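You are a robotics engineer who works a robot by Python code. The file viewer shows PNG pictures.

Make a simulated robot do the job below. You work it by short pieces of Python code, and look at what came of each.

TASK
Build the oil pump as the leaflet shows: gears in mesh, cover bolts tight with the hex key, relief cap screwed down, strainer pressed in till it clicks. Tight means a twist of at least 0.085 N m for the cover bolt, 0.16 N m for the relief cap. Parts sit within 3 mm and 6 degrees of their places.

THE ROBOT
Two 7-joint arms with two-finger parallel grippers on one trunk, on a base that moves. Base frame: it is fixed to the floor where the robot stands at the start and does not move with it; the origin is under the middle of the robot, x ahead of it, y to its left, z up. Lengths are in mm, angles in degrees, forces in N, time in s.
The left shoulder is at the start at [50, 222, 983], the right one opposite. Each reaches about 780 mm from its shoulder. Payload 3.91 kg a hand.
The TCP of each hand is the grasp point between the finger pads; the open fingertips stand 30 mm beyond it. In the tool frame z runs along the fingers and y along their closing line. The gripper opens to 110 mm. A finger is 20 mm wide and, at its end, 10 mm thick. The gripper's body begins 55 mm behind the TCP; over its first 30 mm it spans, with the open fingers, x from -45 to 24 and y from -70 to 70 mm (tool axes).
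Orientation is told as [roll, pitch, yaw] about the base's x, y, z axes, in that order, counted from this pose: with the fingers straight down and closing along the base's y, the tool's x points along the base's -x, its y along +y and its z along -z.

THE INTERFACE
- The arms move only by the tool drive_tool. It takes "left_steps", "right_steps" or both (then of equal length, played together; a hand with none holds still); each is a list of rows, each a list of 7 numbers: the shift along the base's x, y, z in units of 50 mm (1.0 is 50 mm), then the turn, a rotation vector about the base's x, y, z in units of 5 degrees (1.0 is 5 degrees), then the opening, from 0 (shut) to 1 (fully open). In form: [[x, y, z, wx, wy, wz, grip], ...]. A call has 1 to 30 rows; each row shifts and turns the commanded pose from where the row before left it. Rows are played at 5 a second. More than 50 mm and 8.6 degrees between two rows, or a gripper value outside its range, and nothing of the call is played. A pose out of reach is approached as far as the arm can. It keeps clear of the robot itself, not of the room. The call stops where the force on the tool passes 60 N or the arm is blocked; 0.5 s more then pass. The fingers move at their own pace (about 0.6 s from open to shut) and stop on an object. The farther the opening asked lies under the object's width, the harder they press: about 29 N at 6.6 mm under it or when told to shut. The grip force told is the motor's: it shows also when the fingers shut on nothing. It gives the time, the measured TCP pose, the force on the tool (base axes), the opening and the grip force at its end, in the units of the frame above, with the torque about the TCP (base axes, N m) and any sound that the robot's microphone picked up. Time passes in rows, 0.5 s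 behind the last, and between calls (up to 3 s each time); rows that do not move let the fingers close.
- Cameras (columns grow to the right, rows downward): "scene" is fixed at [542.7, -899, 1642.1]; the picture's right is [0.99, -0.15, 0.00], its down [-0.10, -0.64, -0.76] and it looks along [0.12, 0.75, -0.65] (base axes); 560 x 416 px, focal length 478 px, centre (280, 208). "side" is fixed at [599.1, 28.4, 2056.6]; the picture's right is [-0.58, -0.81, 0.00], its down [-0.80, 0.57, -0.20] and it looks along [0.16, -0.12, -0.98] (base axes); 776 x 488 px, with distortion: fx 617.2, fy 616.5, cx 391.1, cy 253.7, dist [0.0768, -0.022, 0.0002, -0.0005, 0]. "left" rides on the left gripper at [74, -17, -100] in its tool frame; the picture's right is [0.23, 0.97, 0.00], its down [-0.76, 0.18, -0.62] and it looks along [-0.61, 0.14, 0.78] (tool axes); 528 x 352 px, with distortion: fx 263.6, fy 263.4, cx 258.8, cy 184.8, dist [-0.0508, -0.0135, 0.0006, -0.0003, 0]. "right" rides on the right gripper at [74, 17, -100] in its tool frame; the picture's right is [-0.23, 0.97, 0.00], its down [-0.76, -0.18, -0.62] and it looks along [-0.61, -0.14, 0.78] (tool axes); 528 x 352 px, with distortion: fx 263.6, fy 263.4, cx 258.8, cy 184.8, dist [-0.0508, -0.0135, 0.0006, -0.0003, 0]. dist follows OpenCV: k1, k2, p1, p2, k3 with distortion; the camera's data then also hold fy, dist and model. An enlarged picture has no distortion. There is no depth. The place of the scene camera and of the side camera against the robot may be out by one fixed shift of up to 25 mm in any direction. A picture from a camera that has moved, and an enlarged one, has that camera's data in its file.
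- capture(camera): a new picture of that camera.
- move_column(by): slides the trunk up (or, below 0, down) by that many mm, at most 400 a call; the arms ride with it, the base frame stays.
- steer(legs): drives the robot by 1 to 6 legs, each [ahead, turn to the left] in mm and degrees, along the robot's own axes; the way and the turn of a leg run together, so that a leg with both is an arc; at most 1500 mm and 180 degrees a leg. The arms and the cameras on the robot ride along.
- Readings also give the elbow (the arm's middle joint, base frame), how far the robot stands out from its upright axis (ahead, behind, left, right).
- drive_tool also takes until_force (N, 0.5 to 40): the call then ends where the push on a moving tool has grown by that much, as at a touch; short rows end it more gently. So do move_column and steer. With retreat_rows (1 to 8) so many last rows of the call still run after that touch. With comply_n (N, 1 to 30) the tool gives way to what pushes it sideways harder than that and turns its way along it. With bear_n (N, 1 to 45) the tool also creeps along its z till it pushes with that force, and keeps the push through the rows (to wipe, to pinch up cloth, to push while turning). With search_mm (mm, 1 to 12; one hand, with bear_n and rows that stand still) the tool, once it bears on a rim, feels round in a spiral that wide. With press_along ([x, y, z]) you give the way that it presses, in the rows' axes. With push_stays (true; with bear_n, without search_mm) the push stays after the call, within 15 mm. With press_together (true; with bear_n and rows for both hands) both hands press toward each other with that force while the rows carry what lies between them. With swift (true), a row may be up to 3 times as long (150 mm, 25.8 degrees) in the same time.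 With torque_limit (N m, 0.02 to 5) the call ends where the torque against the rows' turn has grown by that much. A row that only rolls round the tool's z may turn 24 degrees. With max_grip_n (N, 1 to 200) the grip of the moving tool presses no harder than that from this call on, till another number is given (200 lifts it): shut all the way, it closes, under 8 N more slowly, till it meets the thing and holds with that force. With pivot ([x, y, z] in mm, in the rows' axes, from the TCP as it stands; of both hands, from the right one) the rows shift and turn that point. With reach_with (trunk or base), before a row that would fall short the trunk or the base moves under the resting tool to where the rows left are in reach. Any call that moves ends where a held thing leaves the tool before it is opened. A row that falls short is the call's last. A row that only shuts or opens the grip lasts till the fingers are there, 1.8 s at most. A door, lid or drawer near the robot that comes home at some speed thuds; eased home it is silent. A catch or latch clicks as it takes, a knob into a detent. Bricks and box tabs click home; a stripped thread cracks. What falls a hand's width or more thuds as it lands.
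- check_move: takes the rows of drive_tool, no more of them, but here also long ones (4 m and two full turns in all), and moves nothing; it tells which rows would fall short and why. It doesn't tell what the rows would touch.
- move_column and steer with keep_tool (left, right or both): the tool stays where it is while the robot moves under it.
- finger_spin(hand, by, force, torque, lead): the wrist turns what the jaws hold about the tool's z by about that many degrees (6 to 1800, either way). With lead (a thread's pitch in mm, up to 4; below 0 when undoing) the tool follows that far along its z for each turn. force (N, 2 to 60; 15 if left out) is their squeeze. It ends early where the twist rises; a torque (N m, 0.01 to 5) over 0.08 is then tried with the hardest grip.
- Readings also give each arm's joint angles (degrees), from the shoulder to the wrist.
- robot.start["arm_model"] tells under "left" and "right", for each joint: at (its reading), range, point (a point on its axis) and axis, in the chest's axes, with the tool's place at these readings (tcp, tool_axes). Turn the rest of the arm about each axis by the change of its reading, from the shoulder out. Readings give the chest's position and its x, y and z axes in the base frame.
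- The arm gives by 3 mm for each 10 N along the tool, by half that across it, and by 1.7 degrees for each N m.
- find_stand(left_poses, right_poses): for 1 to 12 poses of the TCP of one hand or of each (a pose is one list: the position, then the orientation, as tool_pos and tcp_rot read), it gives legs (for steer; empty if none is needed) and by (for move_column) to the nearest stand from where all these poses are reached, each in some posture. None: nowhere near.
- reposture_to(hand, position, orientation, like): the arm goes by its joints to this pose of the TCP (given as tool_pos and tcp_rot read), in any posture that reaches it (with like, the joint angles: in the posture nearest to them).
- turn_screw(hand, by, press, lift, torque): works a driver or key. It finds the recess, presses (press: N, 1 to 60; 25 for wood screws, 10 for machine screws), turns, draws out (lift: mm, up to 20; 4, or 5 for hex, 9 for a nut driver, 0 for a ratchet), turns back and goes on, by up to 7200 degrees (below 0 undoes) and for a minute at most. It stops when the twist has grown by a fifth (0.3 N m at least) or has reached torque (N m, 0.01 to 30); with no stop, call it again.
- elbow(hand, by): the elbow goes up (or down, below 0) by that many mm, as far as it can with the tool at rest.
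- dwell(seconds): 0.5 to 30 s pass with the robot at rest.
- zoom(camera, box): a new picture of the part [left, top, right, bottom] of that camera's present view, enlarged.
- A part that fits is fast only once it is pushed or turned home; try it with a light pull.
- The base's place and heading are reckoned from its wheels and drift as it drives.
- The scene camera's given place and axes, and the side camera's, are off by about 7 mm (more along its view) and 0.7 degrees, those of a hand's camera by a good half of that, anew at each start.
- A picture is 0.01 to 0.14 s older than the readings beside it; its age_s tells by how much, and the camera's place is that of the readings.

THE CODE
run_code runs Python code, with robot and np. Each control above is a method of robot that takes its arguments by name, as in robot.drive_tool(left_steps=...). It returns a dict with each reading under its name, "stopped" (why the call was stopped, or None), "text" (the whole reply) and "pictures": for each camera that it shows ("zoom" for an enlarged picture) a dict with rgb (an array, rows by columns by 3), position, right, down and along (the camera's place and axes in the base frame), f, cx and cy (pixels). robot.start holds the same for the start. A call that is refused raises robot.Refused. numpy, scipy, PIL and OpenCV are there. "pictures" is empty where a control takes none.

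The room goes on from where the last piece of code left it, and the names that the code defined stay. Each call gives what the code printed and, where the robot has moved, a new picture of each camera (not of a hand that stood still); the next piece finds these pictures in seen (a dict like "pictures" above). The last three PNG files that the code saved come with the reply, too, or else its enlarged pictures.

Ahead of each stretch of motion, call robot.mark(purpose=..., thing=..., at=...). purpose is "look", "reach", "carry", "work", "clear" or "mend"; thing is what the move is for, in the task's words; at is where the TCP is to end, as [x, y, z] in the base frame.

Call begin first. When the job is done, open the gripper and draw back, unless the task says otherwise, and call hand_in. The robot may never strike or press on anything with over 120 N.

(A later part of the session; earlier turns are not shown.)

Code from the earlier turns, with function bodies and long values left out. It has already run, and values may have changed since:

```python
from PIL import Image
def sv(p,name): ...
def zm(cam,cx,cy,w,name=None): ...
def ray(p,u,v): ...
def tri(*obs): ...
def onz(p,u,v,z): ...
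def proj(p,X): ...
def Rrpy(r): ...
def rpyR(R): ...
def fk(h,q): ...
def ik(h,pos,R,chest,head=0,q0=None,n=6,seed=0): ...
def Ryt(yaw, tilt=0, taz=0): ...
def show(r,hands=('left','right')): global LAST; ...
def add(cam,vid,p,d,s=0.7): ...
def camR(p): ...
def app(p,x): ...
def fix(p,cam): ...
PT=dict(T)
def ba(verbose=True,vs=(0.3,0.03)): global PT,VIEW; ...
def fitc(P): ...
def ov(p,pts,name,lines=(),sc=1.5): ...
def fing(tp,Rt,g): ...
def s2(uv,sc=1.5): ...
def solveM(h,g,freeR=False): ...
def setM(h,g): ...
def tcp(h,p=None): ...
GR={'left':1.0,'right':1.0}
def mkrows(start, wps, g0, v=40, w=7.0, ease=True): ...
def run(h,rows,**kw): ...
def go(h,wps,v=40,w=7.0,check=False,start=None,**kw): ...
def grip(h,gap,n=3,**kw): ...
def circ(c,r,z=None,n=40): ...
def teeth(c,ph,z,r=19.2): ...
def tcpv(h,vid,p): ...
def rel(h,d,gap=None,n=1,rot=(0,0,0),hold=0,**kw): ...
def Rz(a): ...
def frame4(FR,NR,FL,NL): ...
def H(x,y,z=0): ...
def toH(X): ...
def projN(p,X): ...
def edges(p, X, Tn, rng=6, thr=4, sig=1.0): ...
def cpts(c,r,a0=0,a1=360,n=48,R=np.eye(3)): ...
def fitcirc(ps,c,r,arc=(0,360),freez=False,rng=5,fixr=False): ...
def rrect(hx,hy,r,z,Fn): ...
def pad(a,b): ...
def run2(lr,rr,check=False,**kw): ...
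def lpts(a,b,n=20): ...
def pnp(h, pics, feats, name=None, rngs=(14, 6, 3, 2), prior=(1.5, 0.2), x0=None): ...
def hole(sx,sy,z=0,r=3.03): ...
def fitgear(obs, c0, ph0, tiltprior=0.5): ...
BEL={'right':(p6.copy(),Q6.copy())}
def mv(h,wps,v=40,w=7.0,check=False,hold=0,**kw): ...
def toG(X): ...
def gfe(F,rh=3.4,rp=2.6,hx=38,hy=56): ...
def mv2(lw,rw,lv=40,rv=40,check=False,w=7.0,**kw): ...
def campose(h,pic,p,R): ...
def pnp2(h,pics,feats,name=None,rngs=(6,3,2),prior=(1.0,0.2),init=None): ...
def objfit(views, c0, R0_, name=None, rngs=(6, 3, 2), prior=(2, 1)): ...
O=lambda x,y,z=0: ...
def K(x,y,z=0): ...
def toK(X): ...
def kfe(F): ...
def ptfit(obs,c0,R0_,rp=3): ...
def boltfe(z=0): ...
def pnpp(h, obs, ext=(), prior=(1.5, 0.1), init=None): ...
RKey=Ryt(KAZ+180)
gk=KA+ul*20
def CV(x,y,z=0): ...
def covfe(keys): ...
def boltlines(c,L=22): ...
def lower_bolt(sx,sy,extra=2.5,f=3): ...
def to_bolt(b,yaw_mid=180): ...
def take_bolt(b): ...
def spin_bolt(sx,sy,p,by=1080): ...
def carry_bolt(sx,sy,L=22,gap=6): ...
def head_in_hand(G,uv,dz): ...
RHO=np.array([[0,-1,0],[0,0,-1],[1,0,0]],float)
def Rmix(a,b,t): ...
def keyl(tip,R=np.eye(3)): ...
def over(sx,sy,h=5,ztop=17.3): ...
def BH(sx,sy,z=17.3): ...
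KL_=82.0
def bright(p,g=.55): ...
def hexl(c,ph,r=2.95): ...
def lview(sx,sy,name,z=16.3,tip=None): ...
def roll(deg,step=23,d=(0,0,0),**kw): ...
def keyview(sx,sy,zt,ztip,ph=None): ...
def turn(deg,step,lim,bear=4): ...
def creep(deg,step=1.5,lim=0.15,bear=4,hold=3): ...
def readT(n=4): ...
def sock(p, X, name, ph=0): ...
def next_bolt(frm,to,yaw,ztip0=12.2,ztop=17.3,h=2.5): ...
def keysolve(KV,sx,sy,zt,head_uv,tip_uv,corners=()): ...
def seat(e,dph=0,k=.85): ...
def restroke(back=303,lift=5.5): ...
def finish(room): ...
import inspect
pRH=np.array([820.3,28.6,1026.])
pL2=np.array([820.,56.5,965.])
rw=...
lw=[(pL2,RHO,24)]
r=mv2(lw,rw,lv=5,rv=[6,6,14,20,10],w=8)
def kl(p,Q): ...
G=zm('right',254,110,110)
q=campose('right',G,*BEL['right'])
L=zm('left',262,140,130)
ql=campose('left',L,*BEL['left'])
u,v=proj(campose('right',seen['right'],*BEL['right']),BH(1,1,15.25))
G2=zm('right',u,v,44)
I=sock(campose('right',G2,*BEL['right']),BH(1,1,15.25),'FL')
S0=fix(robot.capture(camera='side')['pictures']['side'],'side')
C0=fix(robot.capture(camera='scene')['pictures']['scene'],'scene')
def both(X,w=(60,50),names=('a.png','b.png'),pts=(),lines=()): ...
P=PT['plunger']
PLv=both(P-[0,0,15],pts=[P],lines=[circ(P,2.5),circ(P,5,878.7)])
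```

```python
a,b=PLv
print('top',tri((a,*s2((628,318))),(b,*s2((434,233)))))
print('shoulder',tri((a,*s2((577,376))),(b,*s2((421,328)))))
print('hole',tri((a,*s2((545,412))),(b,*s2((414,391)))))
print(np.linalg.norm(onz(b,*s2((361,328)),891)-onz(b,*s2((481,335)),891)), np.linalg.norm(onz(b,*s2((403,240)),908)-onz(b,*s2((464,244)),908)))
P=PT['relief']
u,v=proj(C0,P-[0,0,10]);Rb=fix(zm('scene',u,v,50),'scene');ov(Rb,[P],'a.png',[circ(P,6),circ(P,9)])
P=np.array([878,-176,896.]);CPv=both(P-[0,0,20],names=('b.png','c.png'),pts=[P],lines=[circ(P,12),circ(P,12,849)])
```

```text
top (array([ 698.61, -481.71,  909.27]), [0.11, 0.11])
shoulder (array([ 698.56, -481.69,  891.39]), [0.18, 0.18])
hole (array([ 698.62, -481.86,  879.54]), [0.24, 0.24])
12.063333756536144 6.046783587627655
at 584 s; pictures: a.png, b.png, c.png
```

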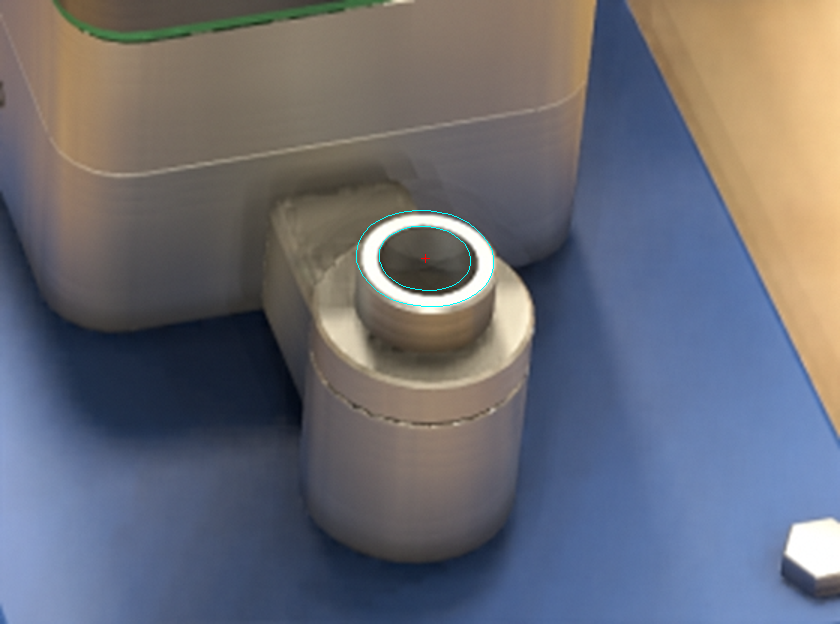

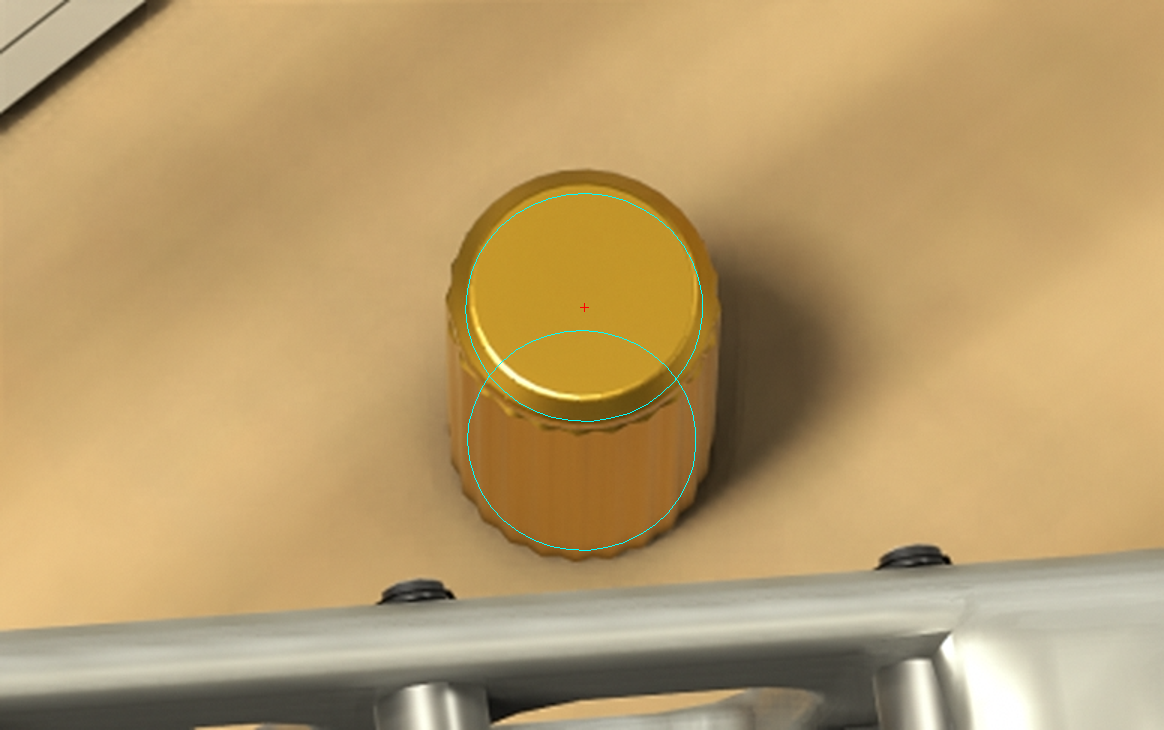

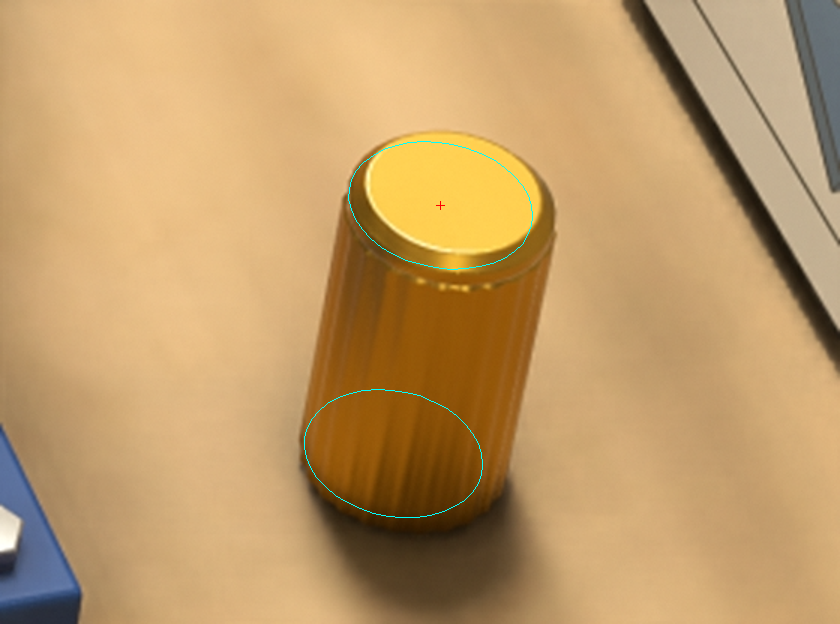

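```python
a,b=CPv
PT['cap']=tri((a,*s2((584,292))),(b,*s2((453,192))))[0];print(PT['cap'])
PT['plunger']=np.array([698.6,-481.7,909.3])
ims=[zm('side',400,88,56),zm('side',452,56,56),zm('side',345,175,56),zm('side',390,145,56),zm('side',428,112,56),zm('side',463,82,56)]
for nm,(p,q) in zip(('a.png','b.png','c.png'),((0,1),(2,3),(4,5))):
    Image.fromarray(np.hstack([np.asarray(ims[p]['rgb']),np.asarray(ims[q]['rgb'])]).astype(np.uint8)).save(nm)
```

```text
[ 878.91 -176.48  898.66]
at 584 s; pictures: a.png, b.png, c.png
```

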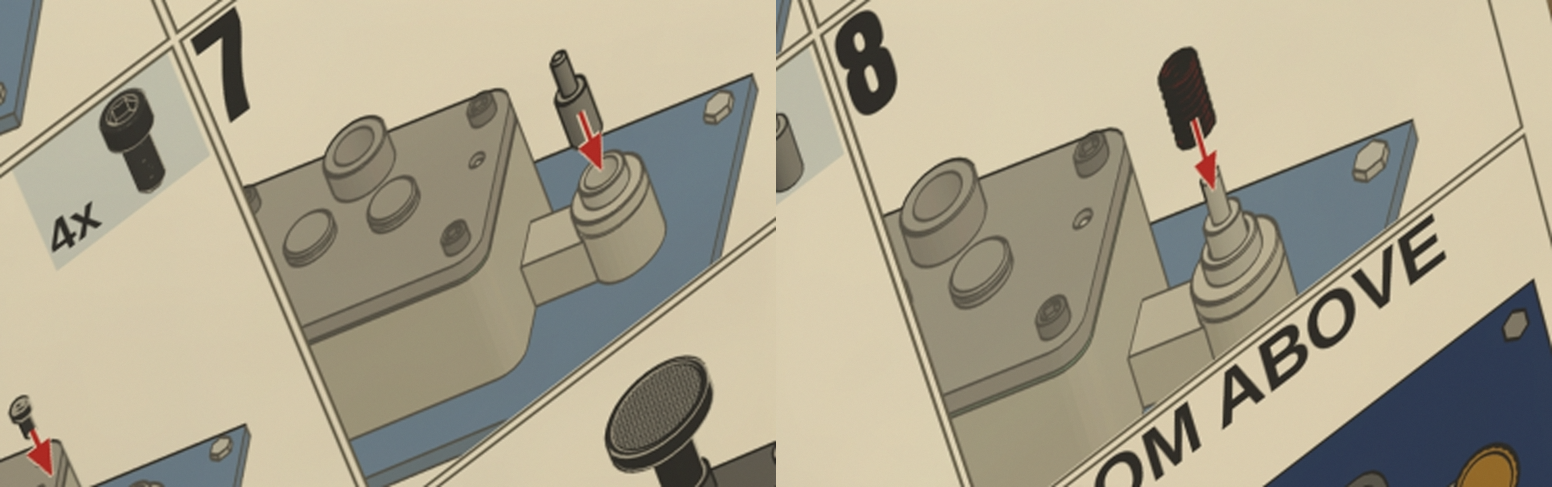

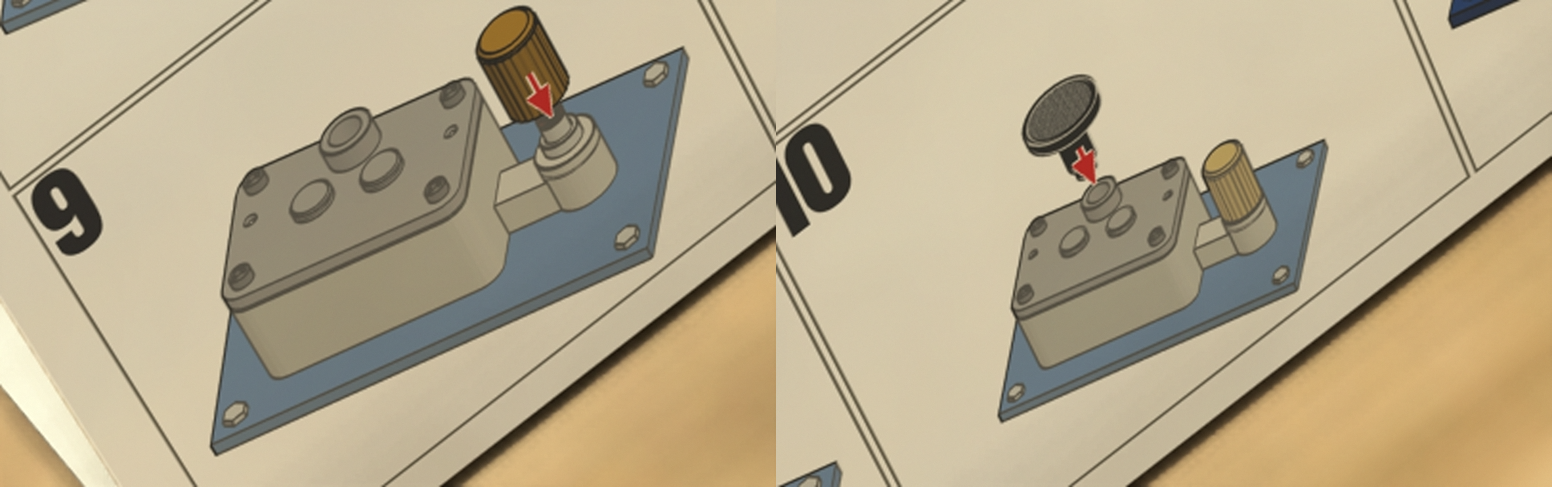

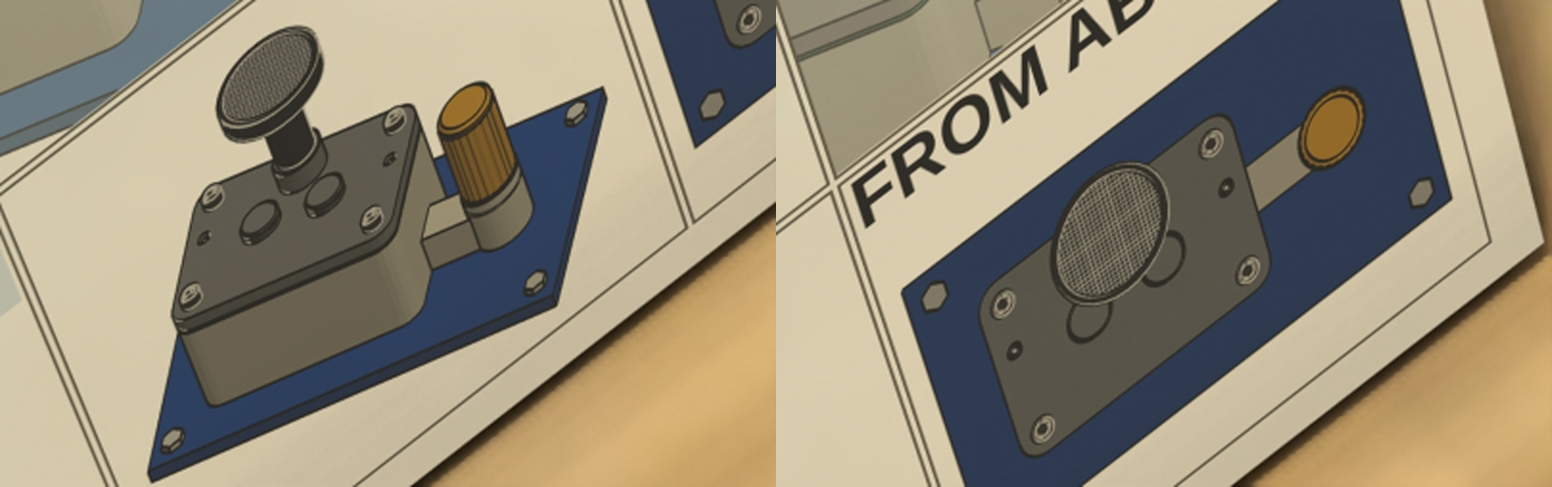

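```python
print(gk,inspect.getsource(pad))
gk2=np.array([802.5,463.7,880.7])
P=PT['plunger'];pP=np.array([P[0],P[1],893.5+31.7]);RP=Ryt(-90)
p=BEL['right'][0]
rw=[(p+[-30,0,10],None,None),(p+[-70,-120,10],Ryt(-22),None),(pP+[8,70,85],Ryt(-80),None),(pP+[0,0,45],RP,None),(pP+[0,0,24],RP,None)]
rr=[[0,0,0,0,0,0,24/110]]*2+mkrows(BEL['right'],rw,24/110,[18,40,45,35,12],8)
lw=[(pL2+[-5,120,15],Rmix(RKey,RHO,.85),None),(gk2+[0,-40,85],Rmix(RKey,RHO,.15),None),(gk2+[0,0,35],RKey,None),(gk2+[0,0,14],RKey,None)]
lr=[[0,0,0,0,0,0,0]]*4+mkrows(BEL['left'],lw,0,[35,40,25,12],8)
print(len(lr),len(rr));run2(lr,rr,check=True)
```

```text
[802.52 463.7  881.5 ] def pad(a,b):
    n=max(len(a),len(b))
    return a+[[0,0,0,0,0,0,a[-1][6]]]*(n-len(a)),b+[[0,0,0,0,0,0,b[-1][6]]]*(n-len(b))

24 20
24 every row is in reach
at 584 s; pictures: scene, side
```

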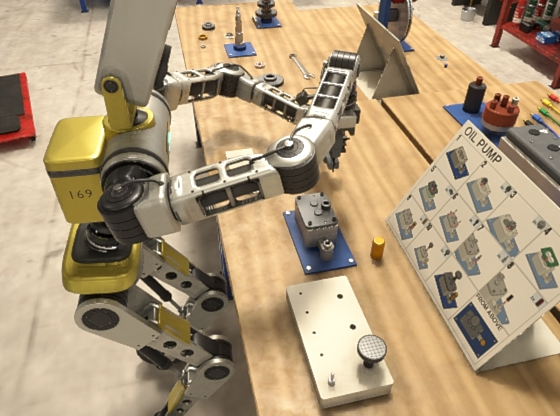

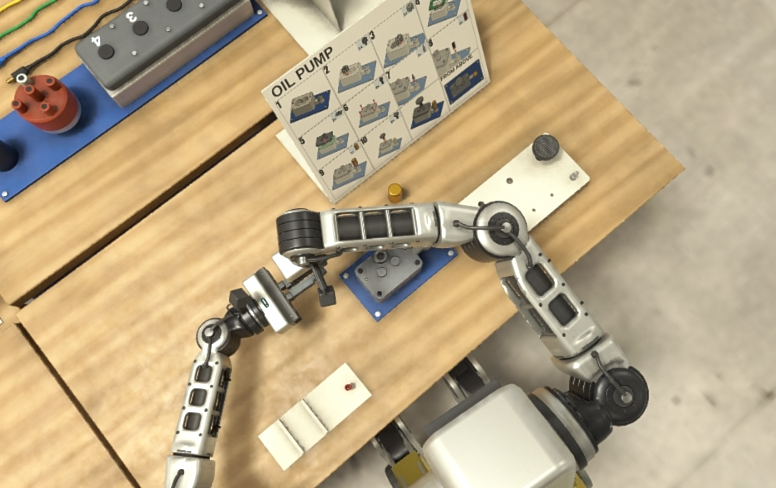

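```python
robot.mark(purpose='carry',thing='hex key',at=list(gk2+[0,0,14]))
r=run2(lr,rr)
BEL['left']=(gk2+[0,0,14],RKey);BEL['right']=(pP+[0,0,24],RP)
print(tcp('left')[0],tcp('right')[0])
G=zm('right',254,100,130);q=campose('right',G,*BEL['right']);P=PT['plunger']
ov(q,[P],'a.png',[circ(P,3),circ(P,6,891.4),circ(P,6.3,878.7)]+fing(*BEL['right'],24),sc=2)
u,v=proj(C0,P+[0,0,5]);c=fix(zm('scene',u,v,70),'scene');ov(c,[P],'b.png',fing(*BEL['right'],24))
u,v=proj(S0,gk2+[20,0,-30]);c=fix(zm('side',u,v,200),'side');ov(c,[PT['k_long'],PT['k_short']],'c.png',fing(*BEL['left'],5))
```

```text
left [801.7, 459.8, 893.6] [-0.2, 0.1, -171.1] F [0.0, 0.6, -0.3] T [-0.02, 0.03, 0.0] gap 4.6 29.3 q [113.0, 65.0, -124.0, 78.0, -78.0, 80.0, 18.0]
right [699.6, -485.3, 950.5] [-0.3, -0.1, -90.2] F [0.8, 0.4, 0.2] T [0.0, 0.01, 0.01] gap 23.6 0.1 q [96.0, 87.0, -86.0, 98.0, -88.0, 100.0, -79.0]
  > left joints allow a turn about the tool's z of: [190.0, -150.0]
  > right joints allow a turn about the tool's z of: [250.0, -90.0]
[803.31 456.77 894.38] [ 701.41 -482.46  949.05]
at 589 s; pictures: scene, right, left, side, a.png, b.png, c.png
```

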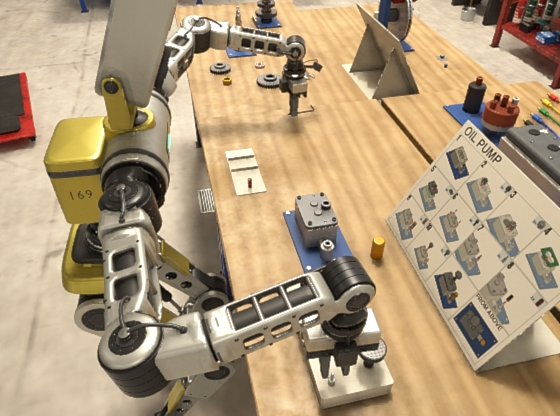

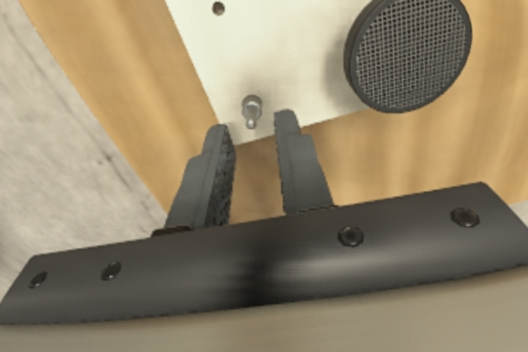

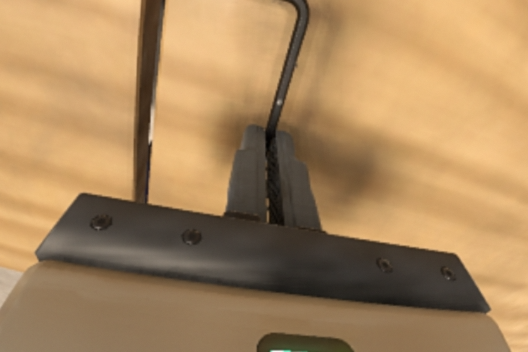

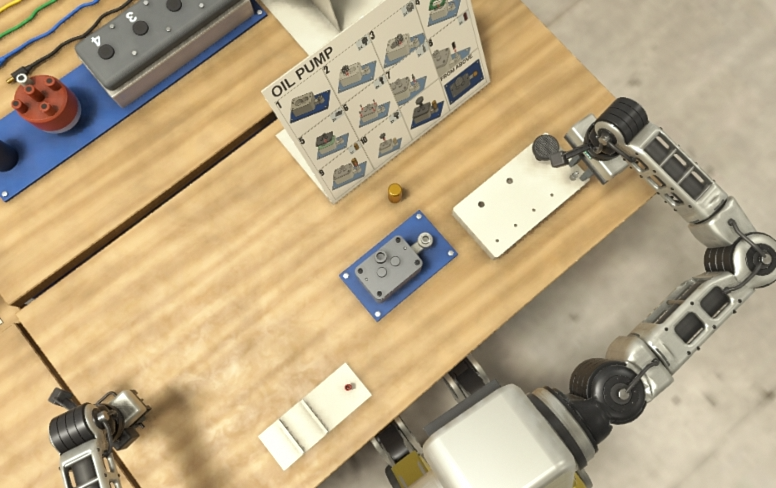

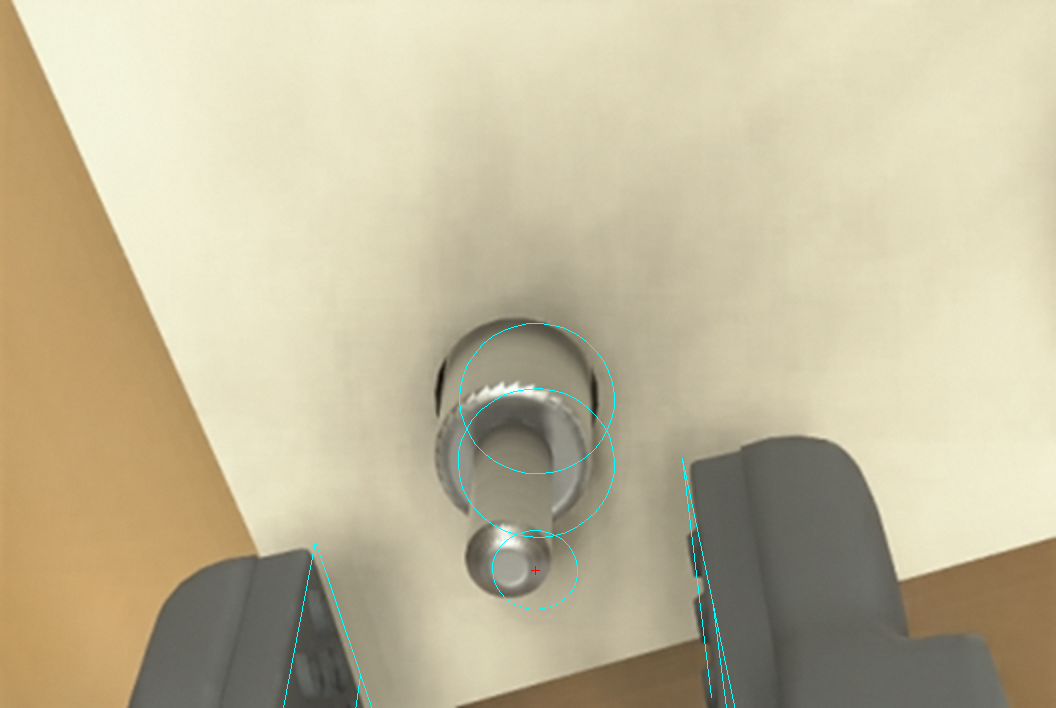

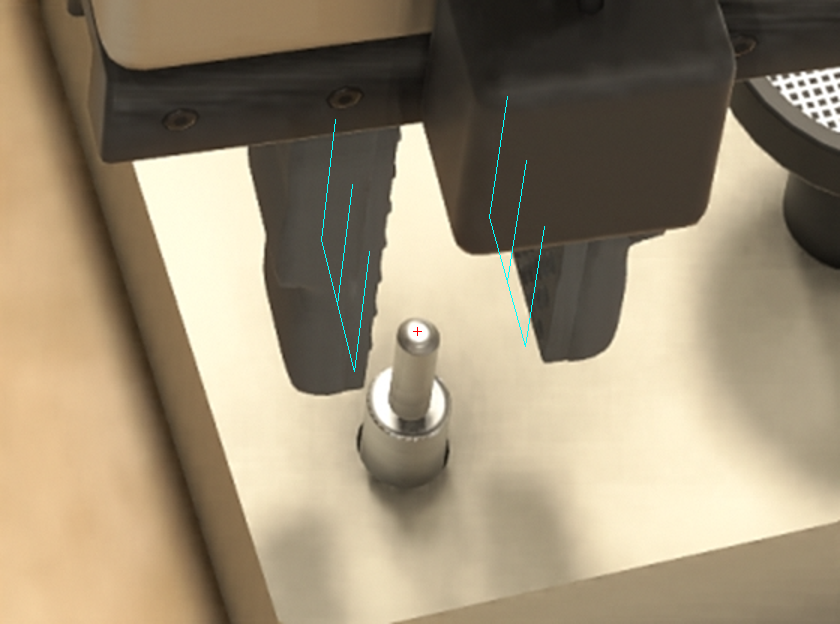

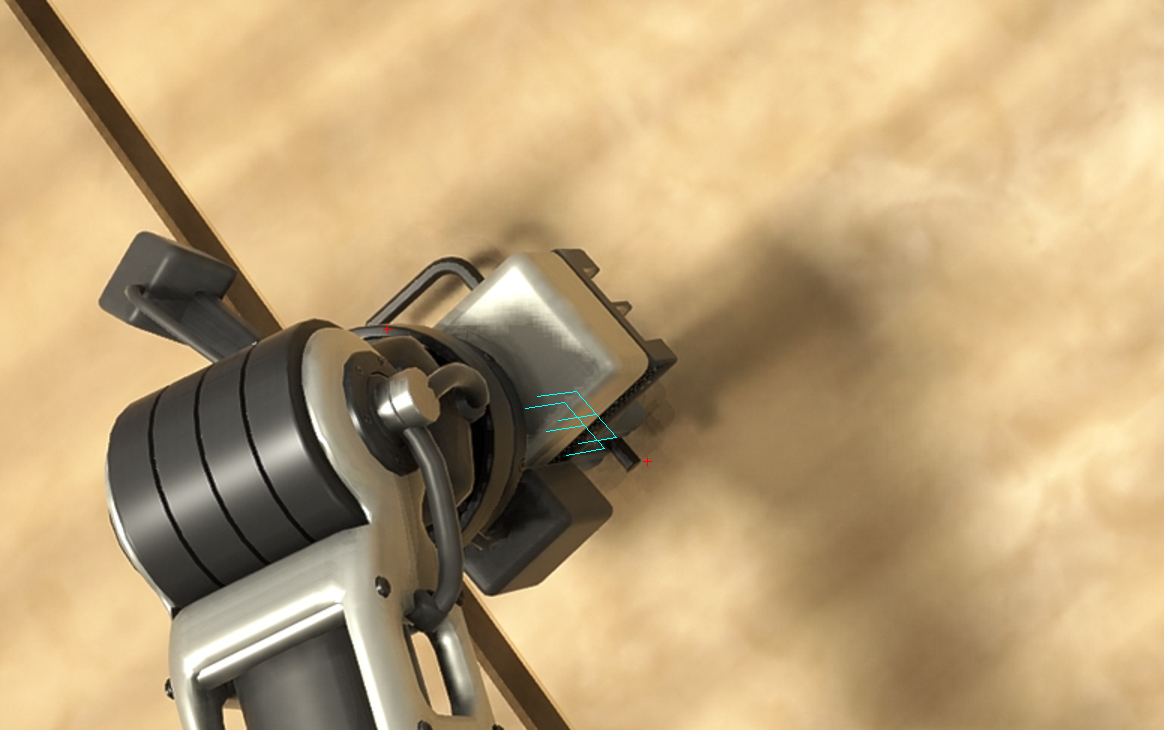

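```python
u,v=proj(C0,P+[0,0,5]);c=fix(zm('scene',u,v,70),'scene')
pr,Rr=pnpp('right',[(G,P,s2((509,566),2)),(G,np.array([P[0],P[1],891.4]),s2((514,452),2)),(G,np.array([P[0],P[1],878.9]),s2((517,394),2))],
  ext=[(c,[-10,-12.6,31.2],s2((364,388))),(c,[-10,12.6,31.2],s2((541,361)))],prior=(3,.2))
print(pr,rpyR(Rr))
```

```text
pnpp [ 1.58 -1.34 -0.88 -0.07  0.13  0.08] res [ 0.3 -1.6 -0.3  2.3 -0.6 -0.6 -1.2 -0.4  0.4  0.4]
[ 700.18 -483.04  948.32] [ -0.13  -0.07 -89.92]
at 589 s; pictures: 525_zoom.png
```

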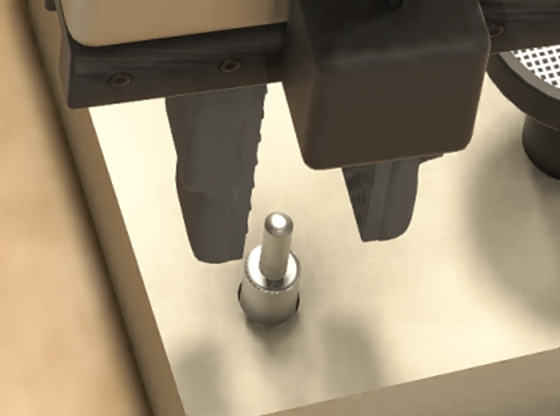

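```python
BEL['right']=(pr,Rr)
robot.mark(purpose='carry',thing='hex key',at=list(gk2))
rr=mkrows(BEL['right'],[(pP+[0,0,15],RP,20),(pP,RP,14)],GR['right'],[8,8],8)
lr=[[0,0,-d/50,0,0,0,0] for d in (2,3,3,2,1.5,1.2,1.2,1.2,1.2)]
print(len(rr))
r=run2(lr,rr,until_force=3)
BEL['right']=(pP,RP)
G=zm('right',254,120,110);q=campose('right',G,*BEL['right'])
ov(q,[P],'a.png',[circ(P,3),circ(P,6,891.4),circ(P,6.3,878.7)]+fing(*BEL['right'],14),sc=2)
u,v=proj(C0,P+[0,0,-10]);c=fix(zm('scene',u,v,60),'scene');ov(c,[P],'b.png',fing(*BEL['right'],14))
u,v=proj(C0,gk2+[25,10,-28]);c=zm('scene',u,v,50,'c.png')
```

```text
5
STOPPED stopped in row 9 (left hand): the force on the tool changed by as much as was asked; the commanded pose now lies on the row's line, as far along as the tool got
left [802.2, 458.3, 881.0] [-0.2, 0.2, -171.1] F [0.0, -0.1, 0.7] T [-0.01, -0.01, 0.0] gap 4.6 28.8 q [111.0, 64.0, -124.0, 78.0, -78.0, 78.0, 18.0]
right [696.6, -482.8, 925.8] [0.2, -0.1, -90.1] F [-0.8, 1.0, 0.5] T [-0.01, -0.01, -0.02] gap 13.9 0.0 q [94.0, 89.0, -88.0, 100.0, -89.0, 96.0, -79.0]
  > left joints allow a turn about the tool's z of: [190.0, -150.0]
  > right joints allow a turn about the tool's z of: [250.0, -90.0]
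  > stopped in row 9 (left hand): the force on the tool changed by as much as was asked; the commanded pose now lies on the row's line, as far along as the tool got
at 592 s; pictures: scene, right, left, side, a.png, b.png, c.png
```

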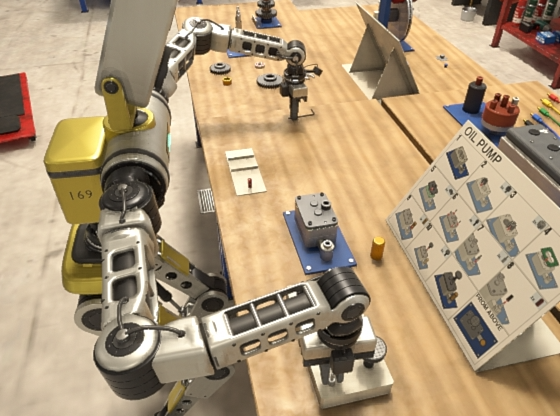

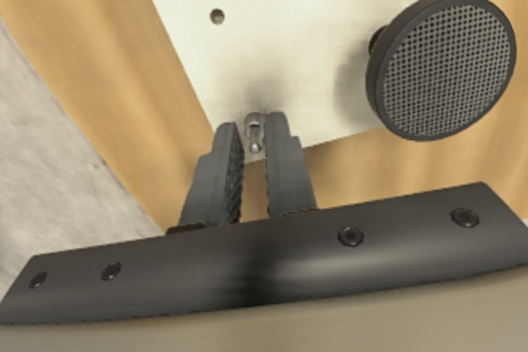

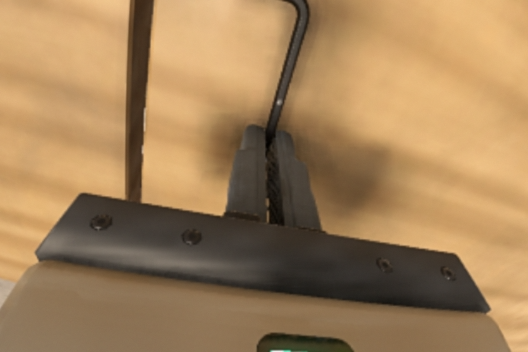

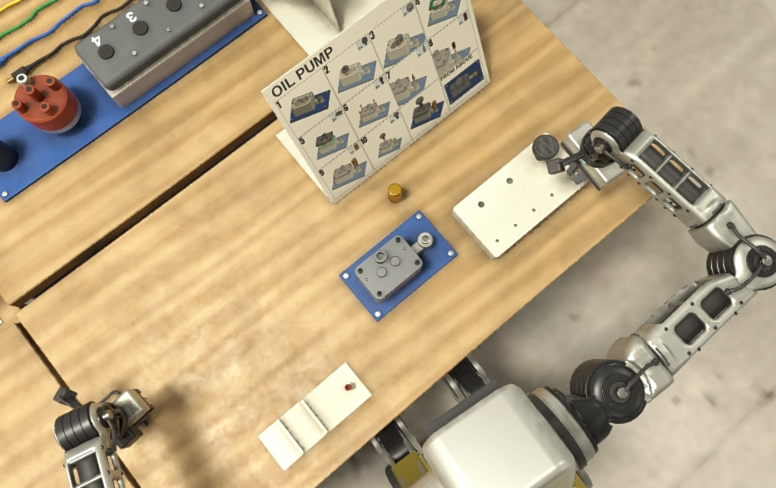

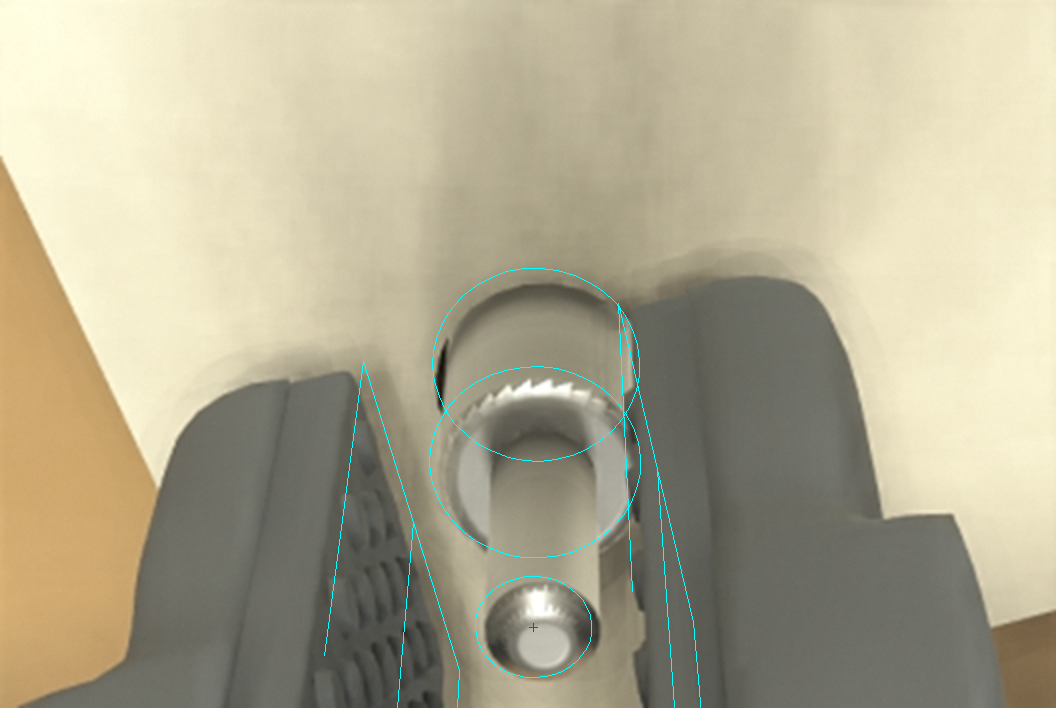

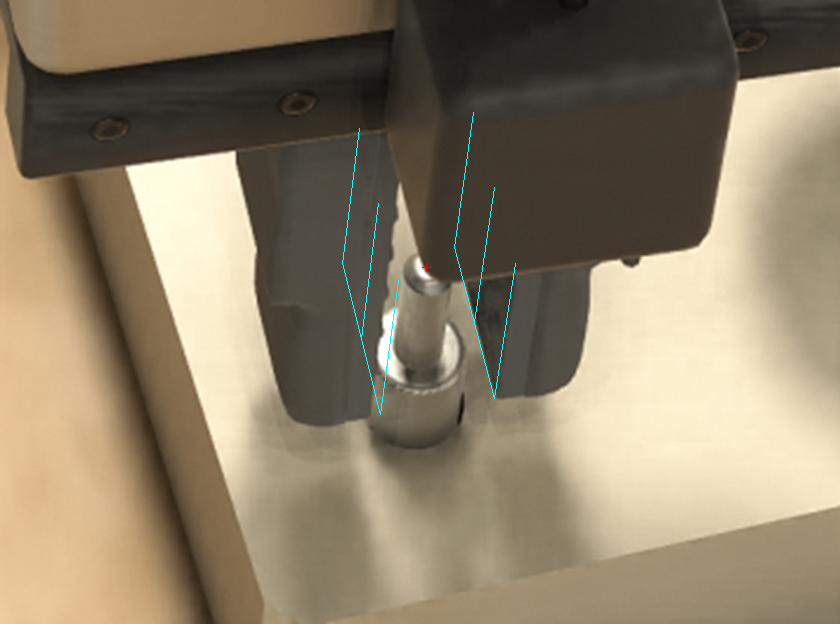

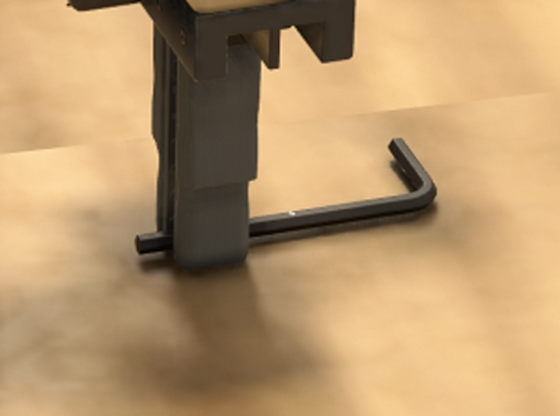

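```python
robot.mark(purpose='reach',thing='plunger',at=list(pP))
r=run2([[0,0,0,0,0,0,22/110]]*2,[[0,0,0,0,0,0,0]]*2)
BEL['left']=(gk2,RKey)
P=PT['spring']
SPv=both(P-[0,0,14],w=(50,36),pts=[P],lines=[circ(P,5.3),circ(P,5.3,852)])
G=zm('right',254,120,110,'c.png')
```

```text
left [802.1, 458.3, 881.1] [-0.2, 0.2, -171.1] F [0.0, -0.1, 0.9] T [0.03, 0.02, -0.01] gap 22.5 0.1 q [111.0, 64.0, -124.0, 78.0, -78.0, 78.0, 18.0]
right [696.6, -482.7, 925.8] [0.2, -0.1, -90.1] F [1.0, 0.6, 1.0] T [-0.04, -0.01, -0.02] gap 4.4 29.3 q [94.0, 89.0, -88.0, 100.0, -89.0, 96.0, -79.0]
  > left joints allow a turn about the tool's z of: [190.0, -150.0]
  > right joints allow a turn about the tool's z of: [250.0, -90.0]
at 593 s; pictures: scene, right, left, side, a.png, b.png, c.png
```

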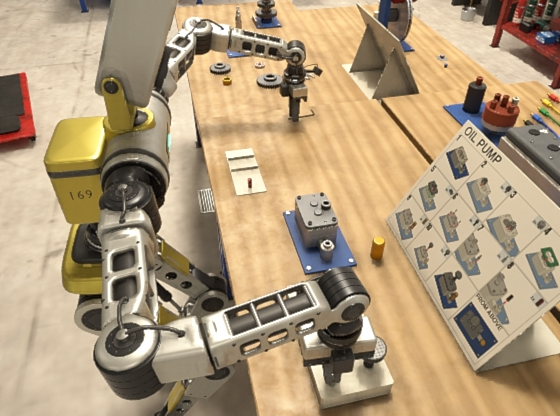

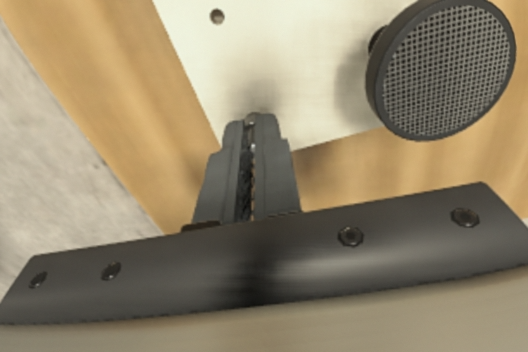

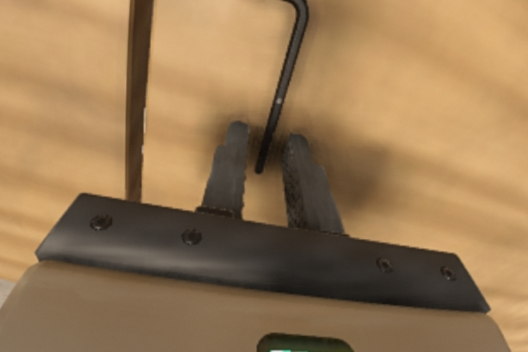

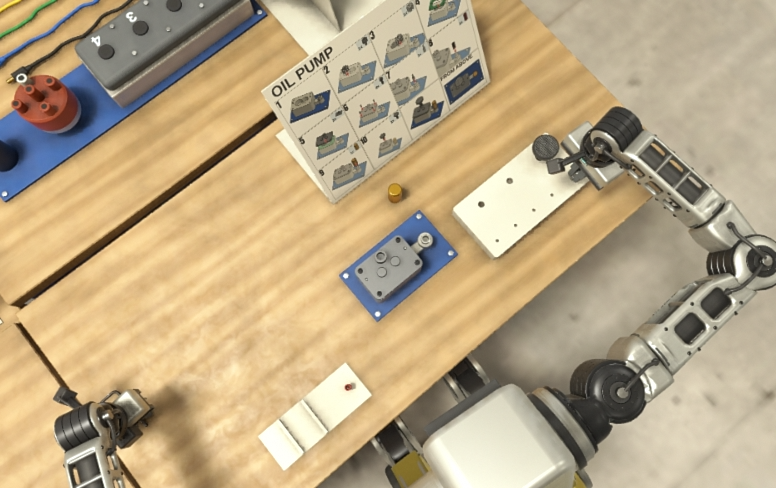

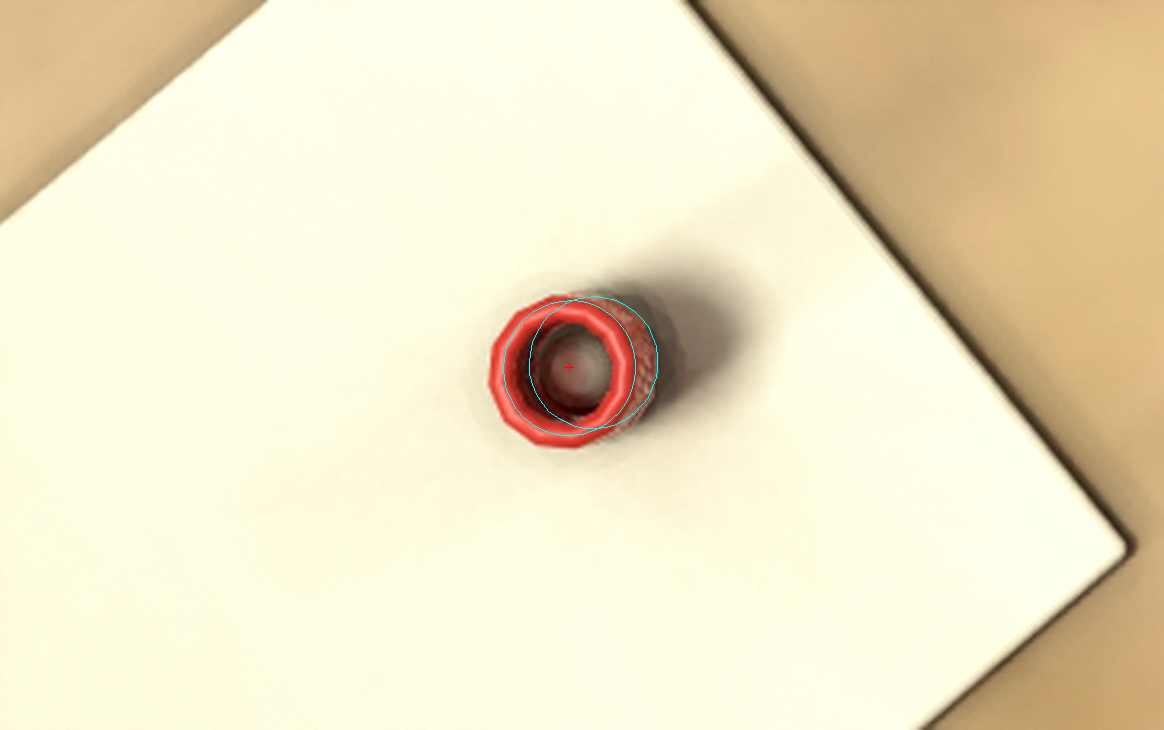

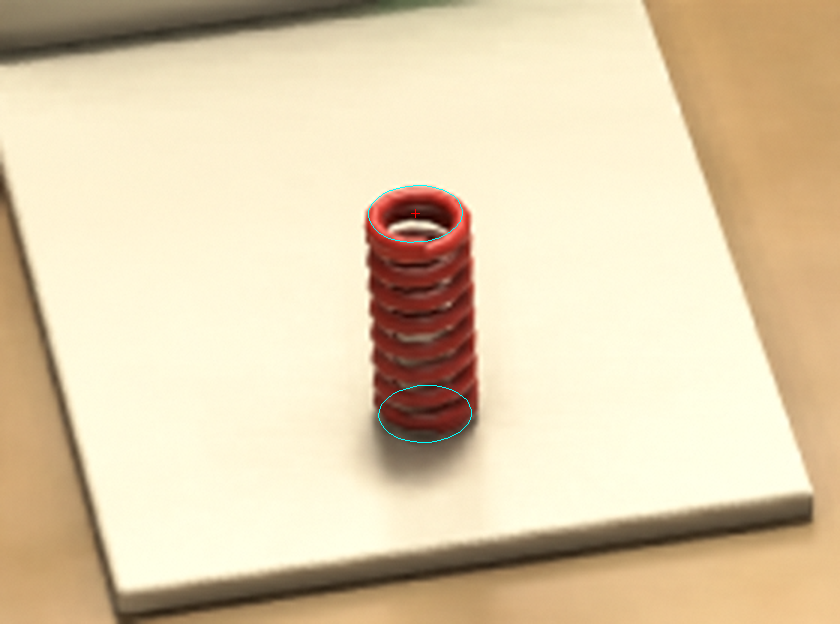

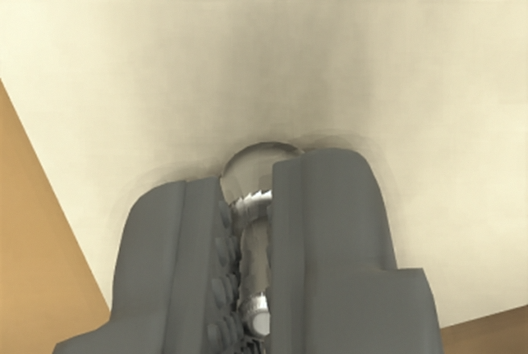

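```python
a,b=SPv
PT['spring'],e_=tri((a,*s2((563,371))),(b,*s2((418,221))));print(PT['spring'],e_)
P=PT['relief']
u,v=proj(S0,P);Ra=fix(zm('side',u,v,40),'side');u,v=proj(C0,P);Rb=fix(zm('scene',u,v,36),'scene')
x=fitcirc([Ra,Rb],P,6.6,freez=True,rng=4);print(x)
ov(Ra,[x[0][:3]],'a.png',[circ(x[0][:3],x[0][3]),circ(x[0][:3],9)]);ov(Rb,[x[0][:3]],'b.png',[circ(x[0][:3],x[0][3]),circ(x[0][:3],9)])
pS=np.array([*PT['spring'][:2],867+31.7]);RS=Ryt(94)
hov=np.array([P[0],P[1],978.])
rw=[(pP+[0,0,22],RP,None),(pP+[3,15,60],RP,None),(hov+[-12,-70,22],RP,None),(hov+[0,0,10],RP,None),(hov,RP,None)]
lw=[(gk2+[0,0,25],RKey,22),(gk2+[-25,-45,75],Ryt(176),24),(pS+[15,35,70],Ryt(103),26),(pS+[0,0,42],RS,26),(pS+[0,0,24],RS,26)]
mv2(lw,rw,lv=[15,35,40,25,12],rv=[8,25,40,30,8],check=True,w=8)
```

```text
[621.78 114.82 879.07] [0.07, 0.07]
(array([ 764.22, -167.3 ,  897.9 ,    6.56]), np.float64(0.18630583207805168), 77)
18 every row is in reach
at 593 s; pictures: scene, side, a.png, b.png
```

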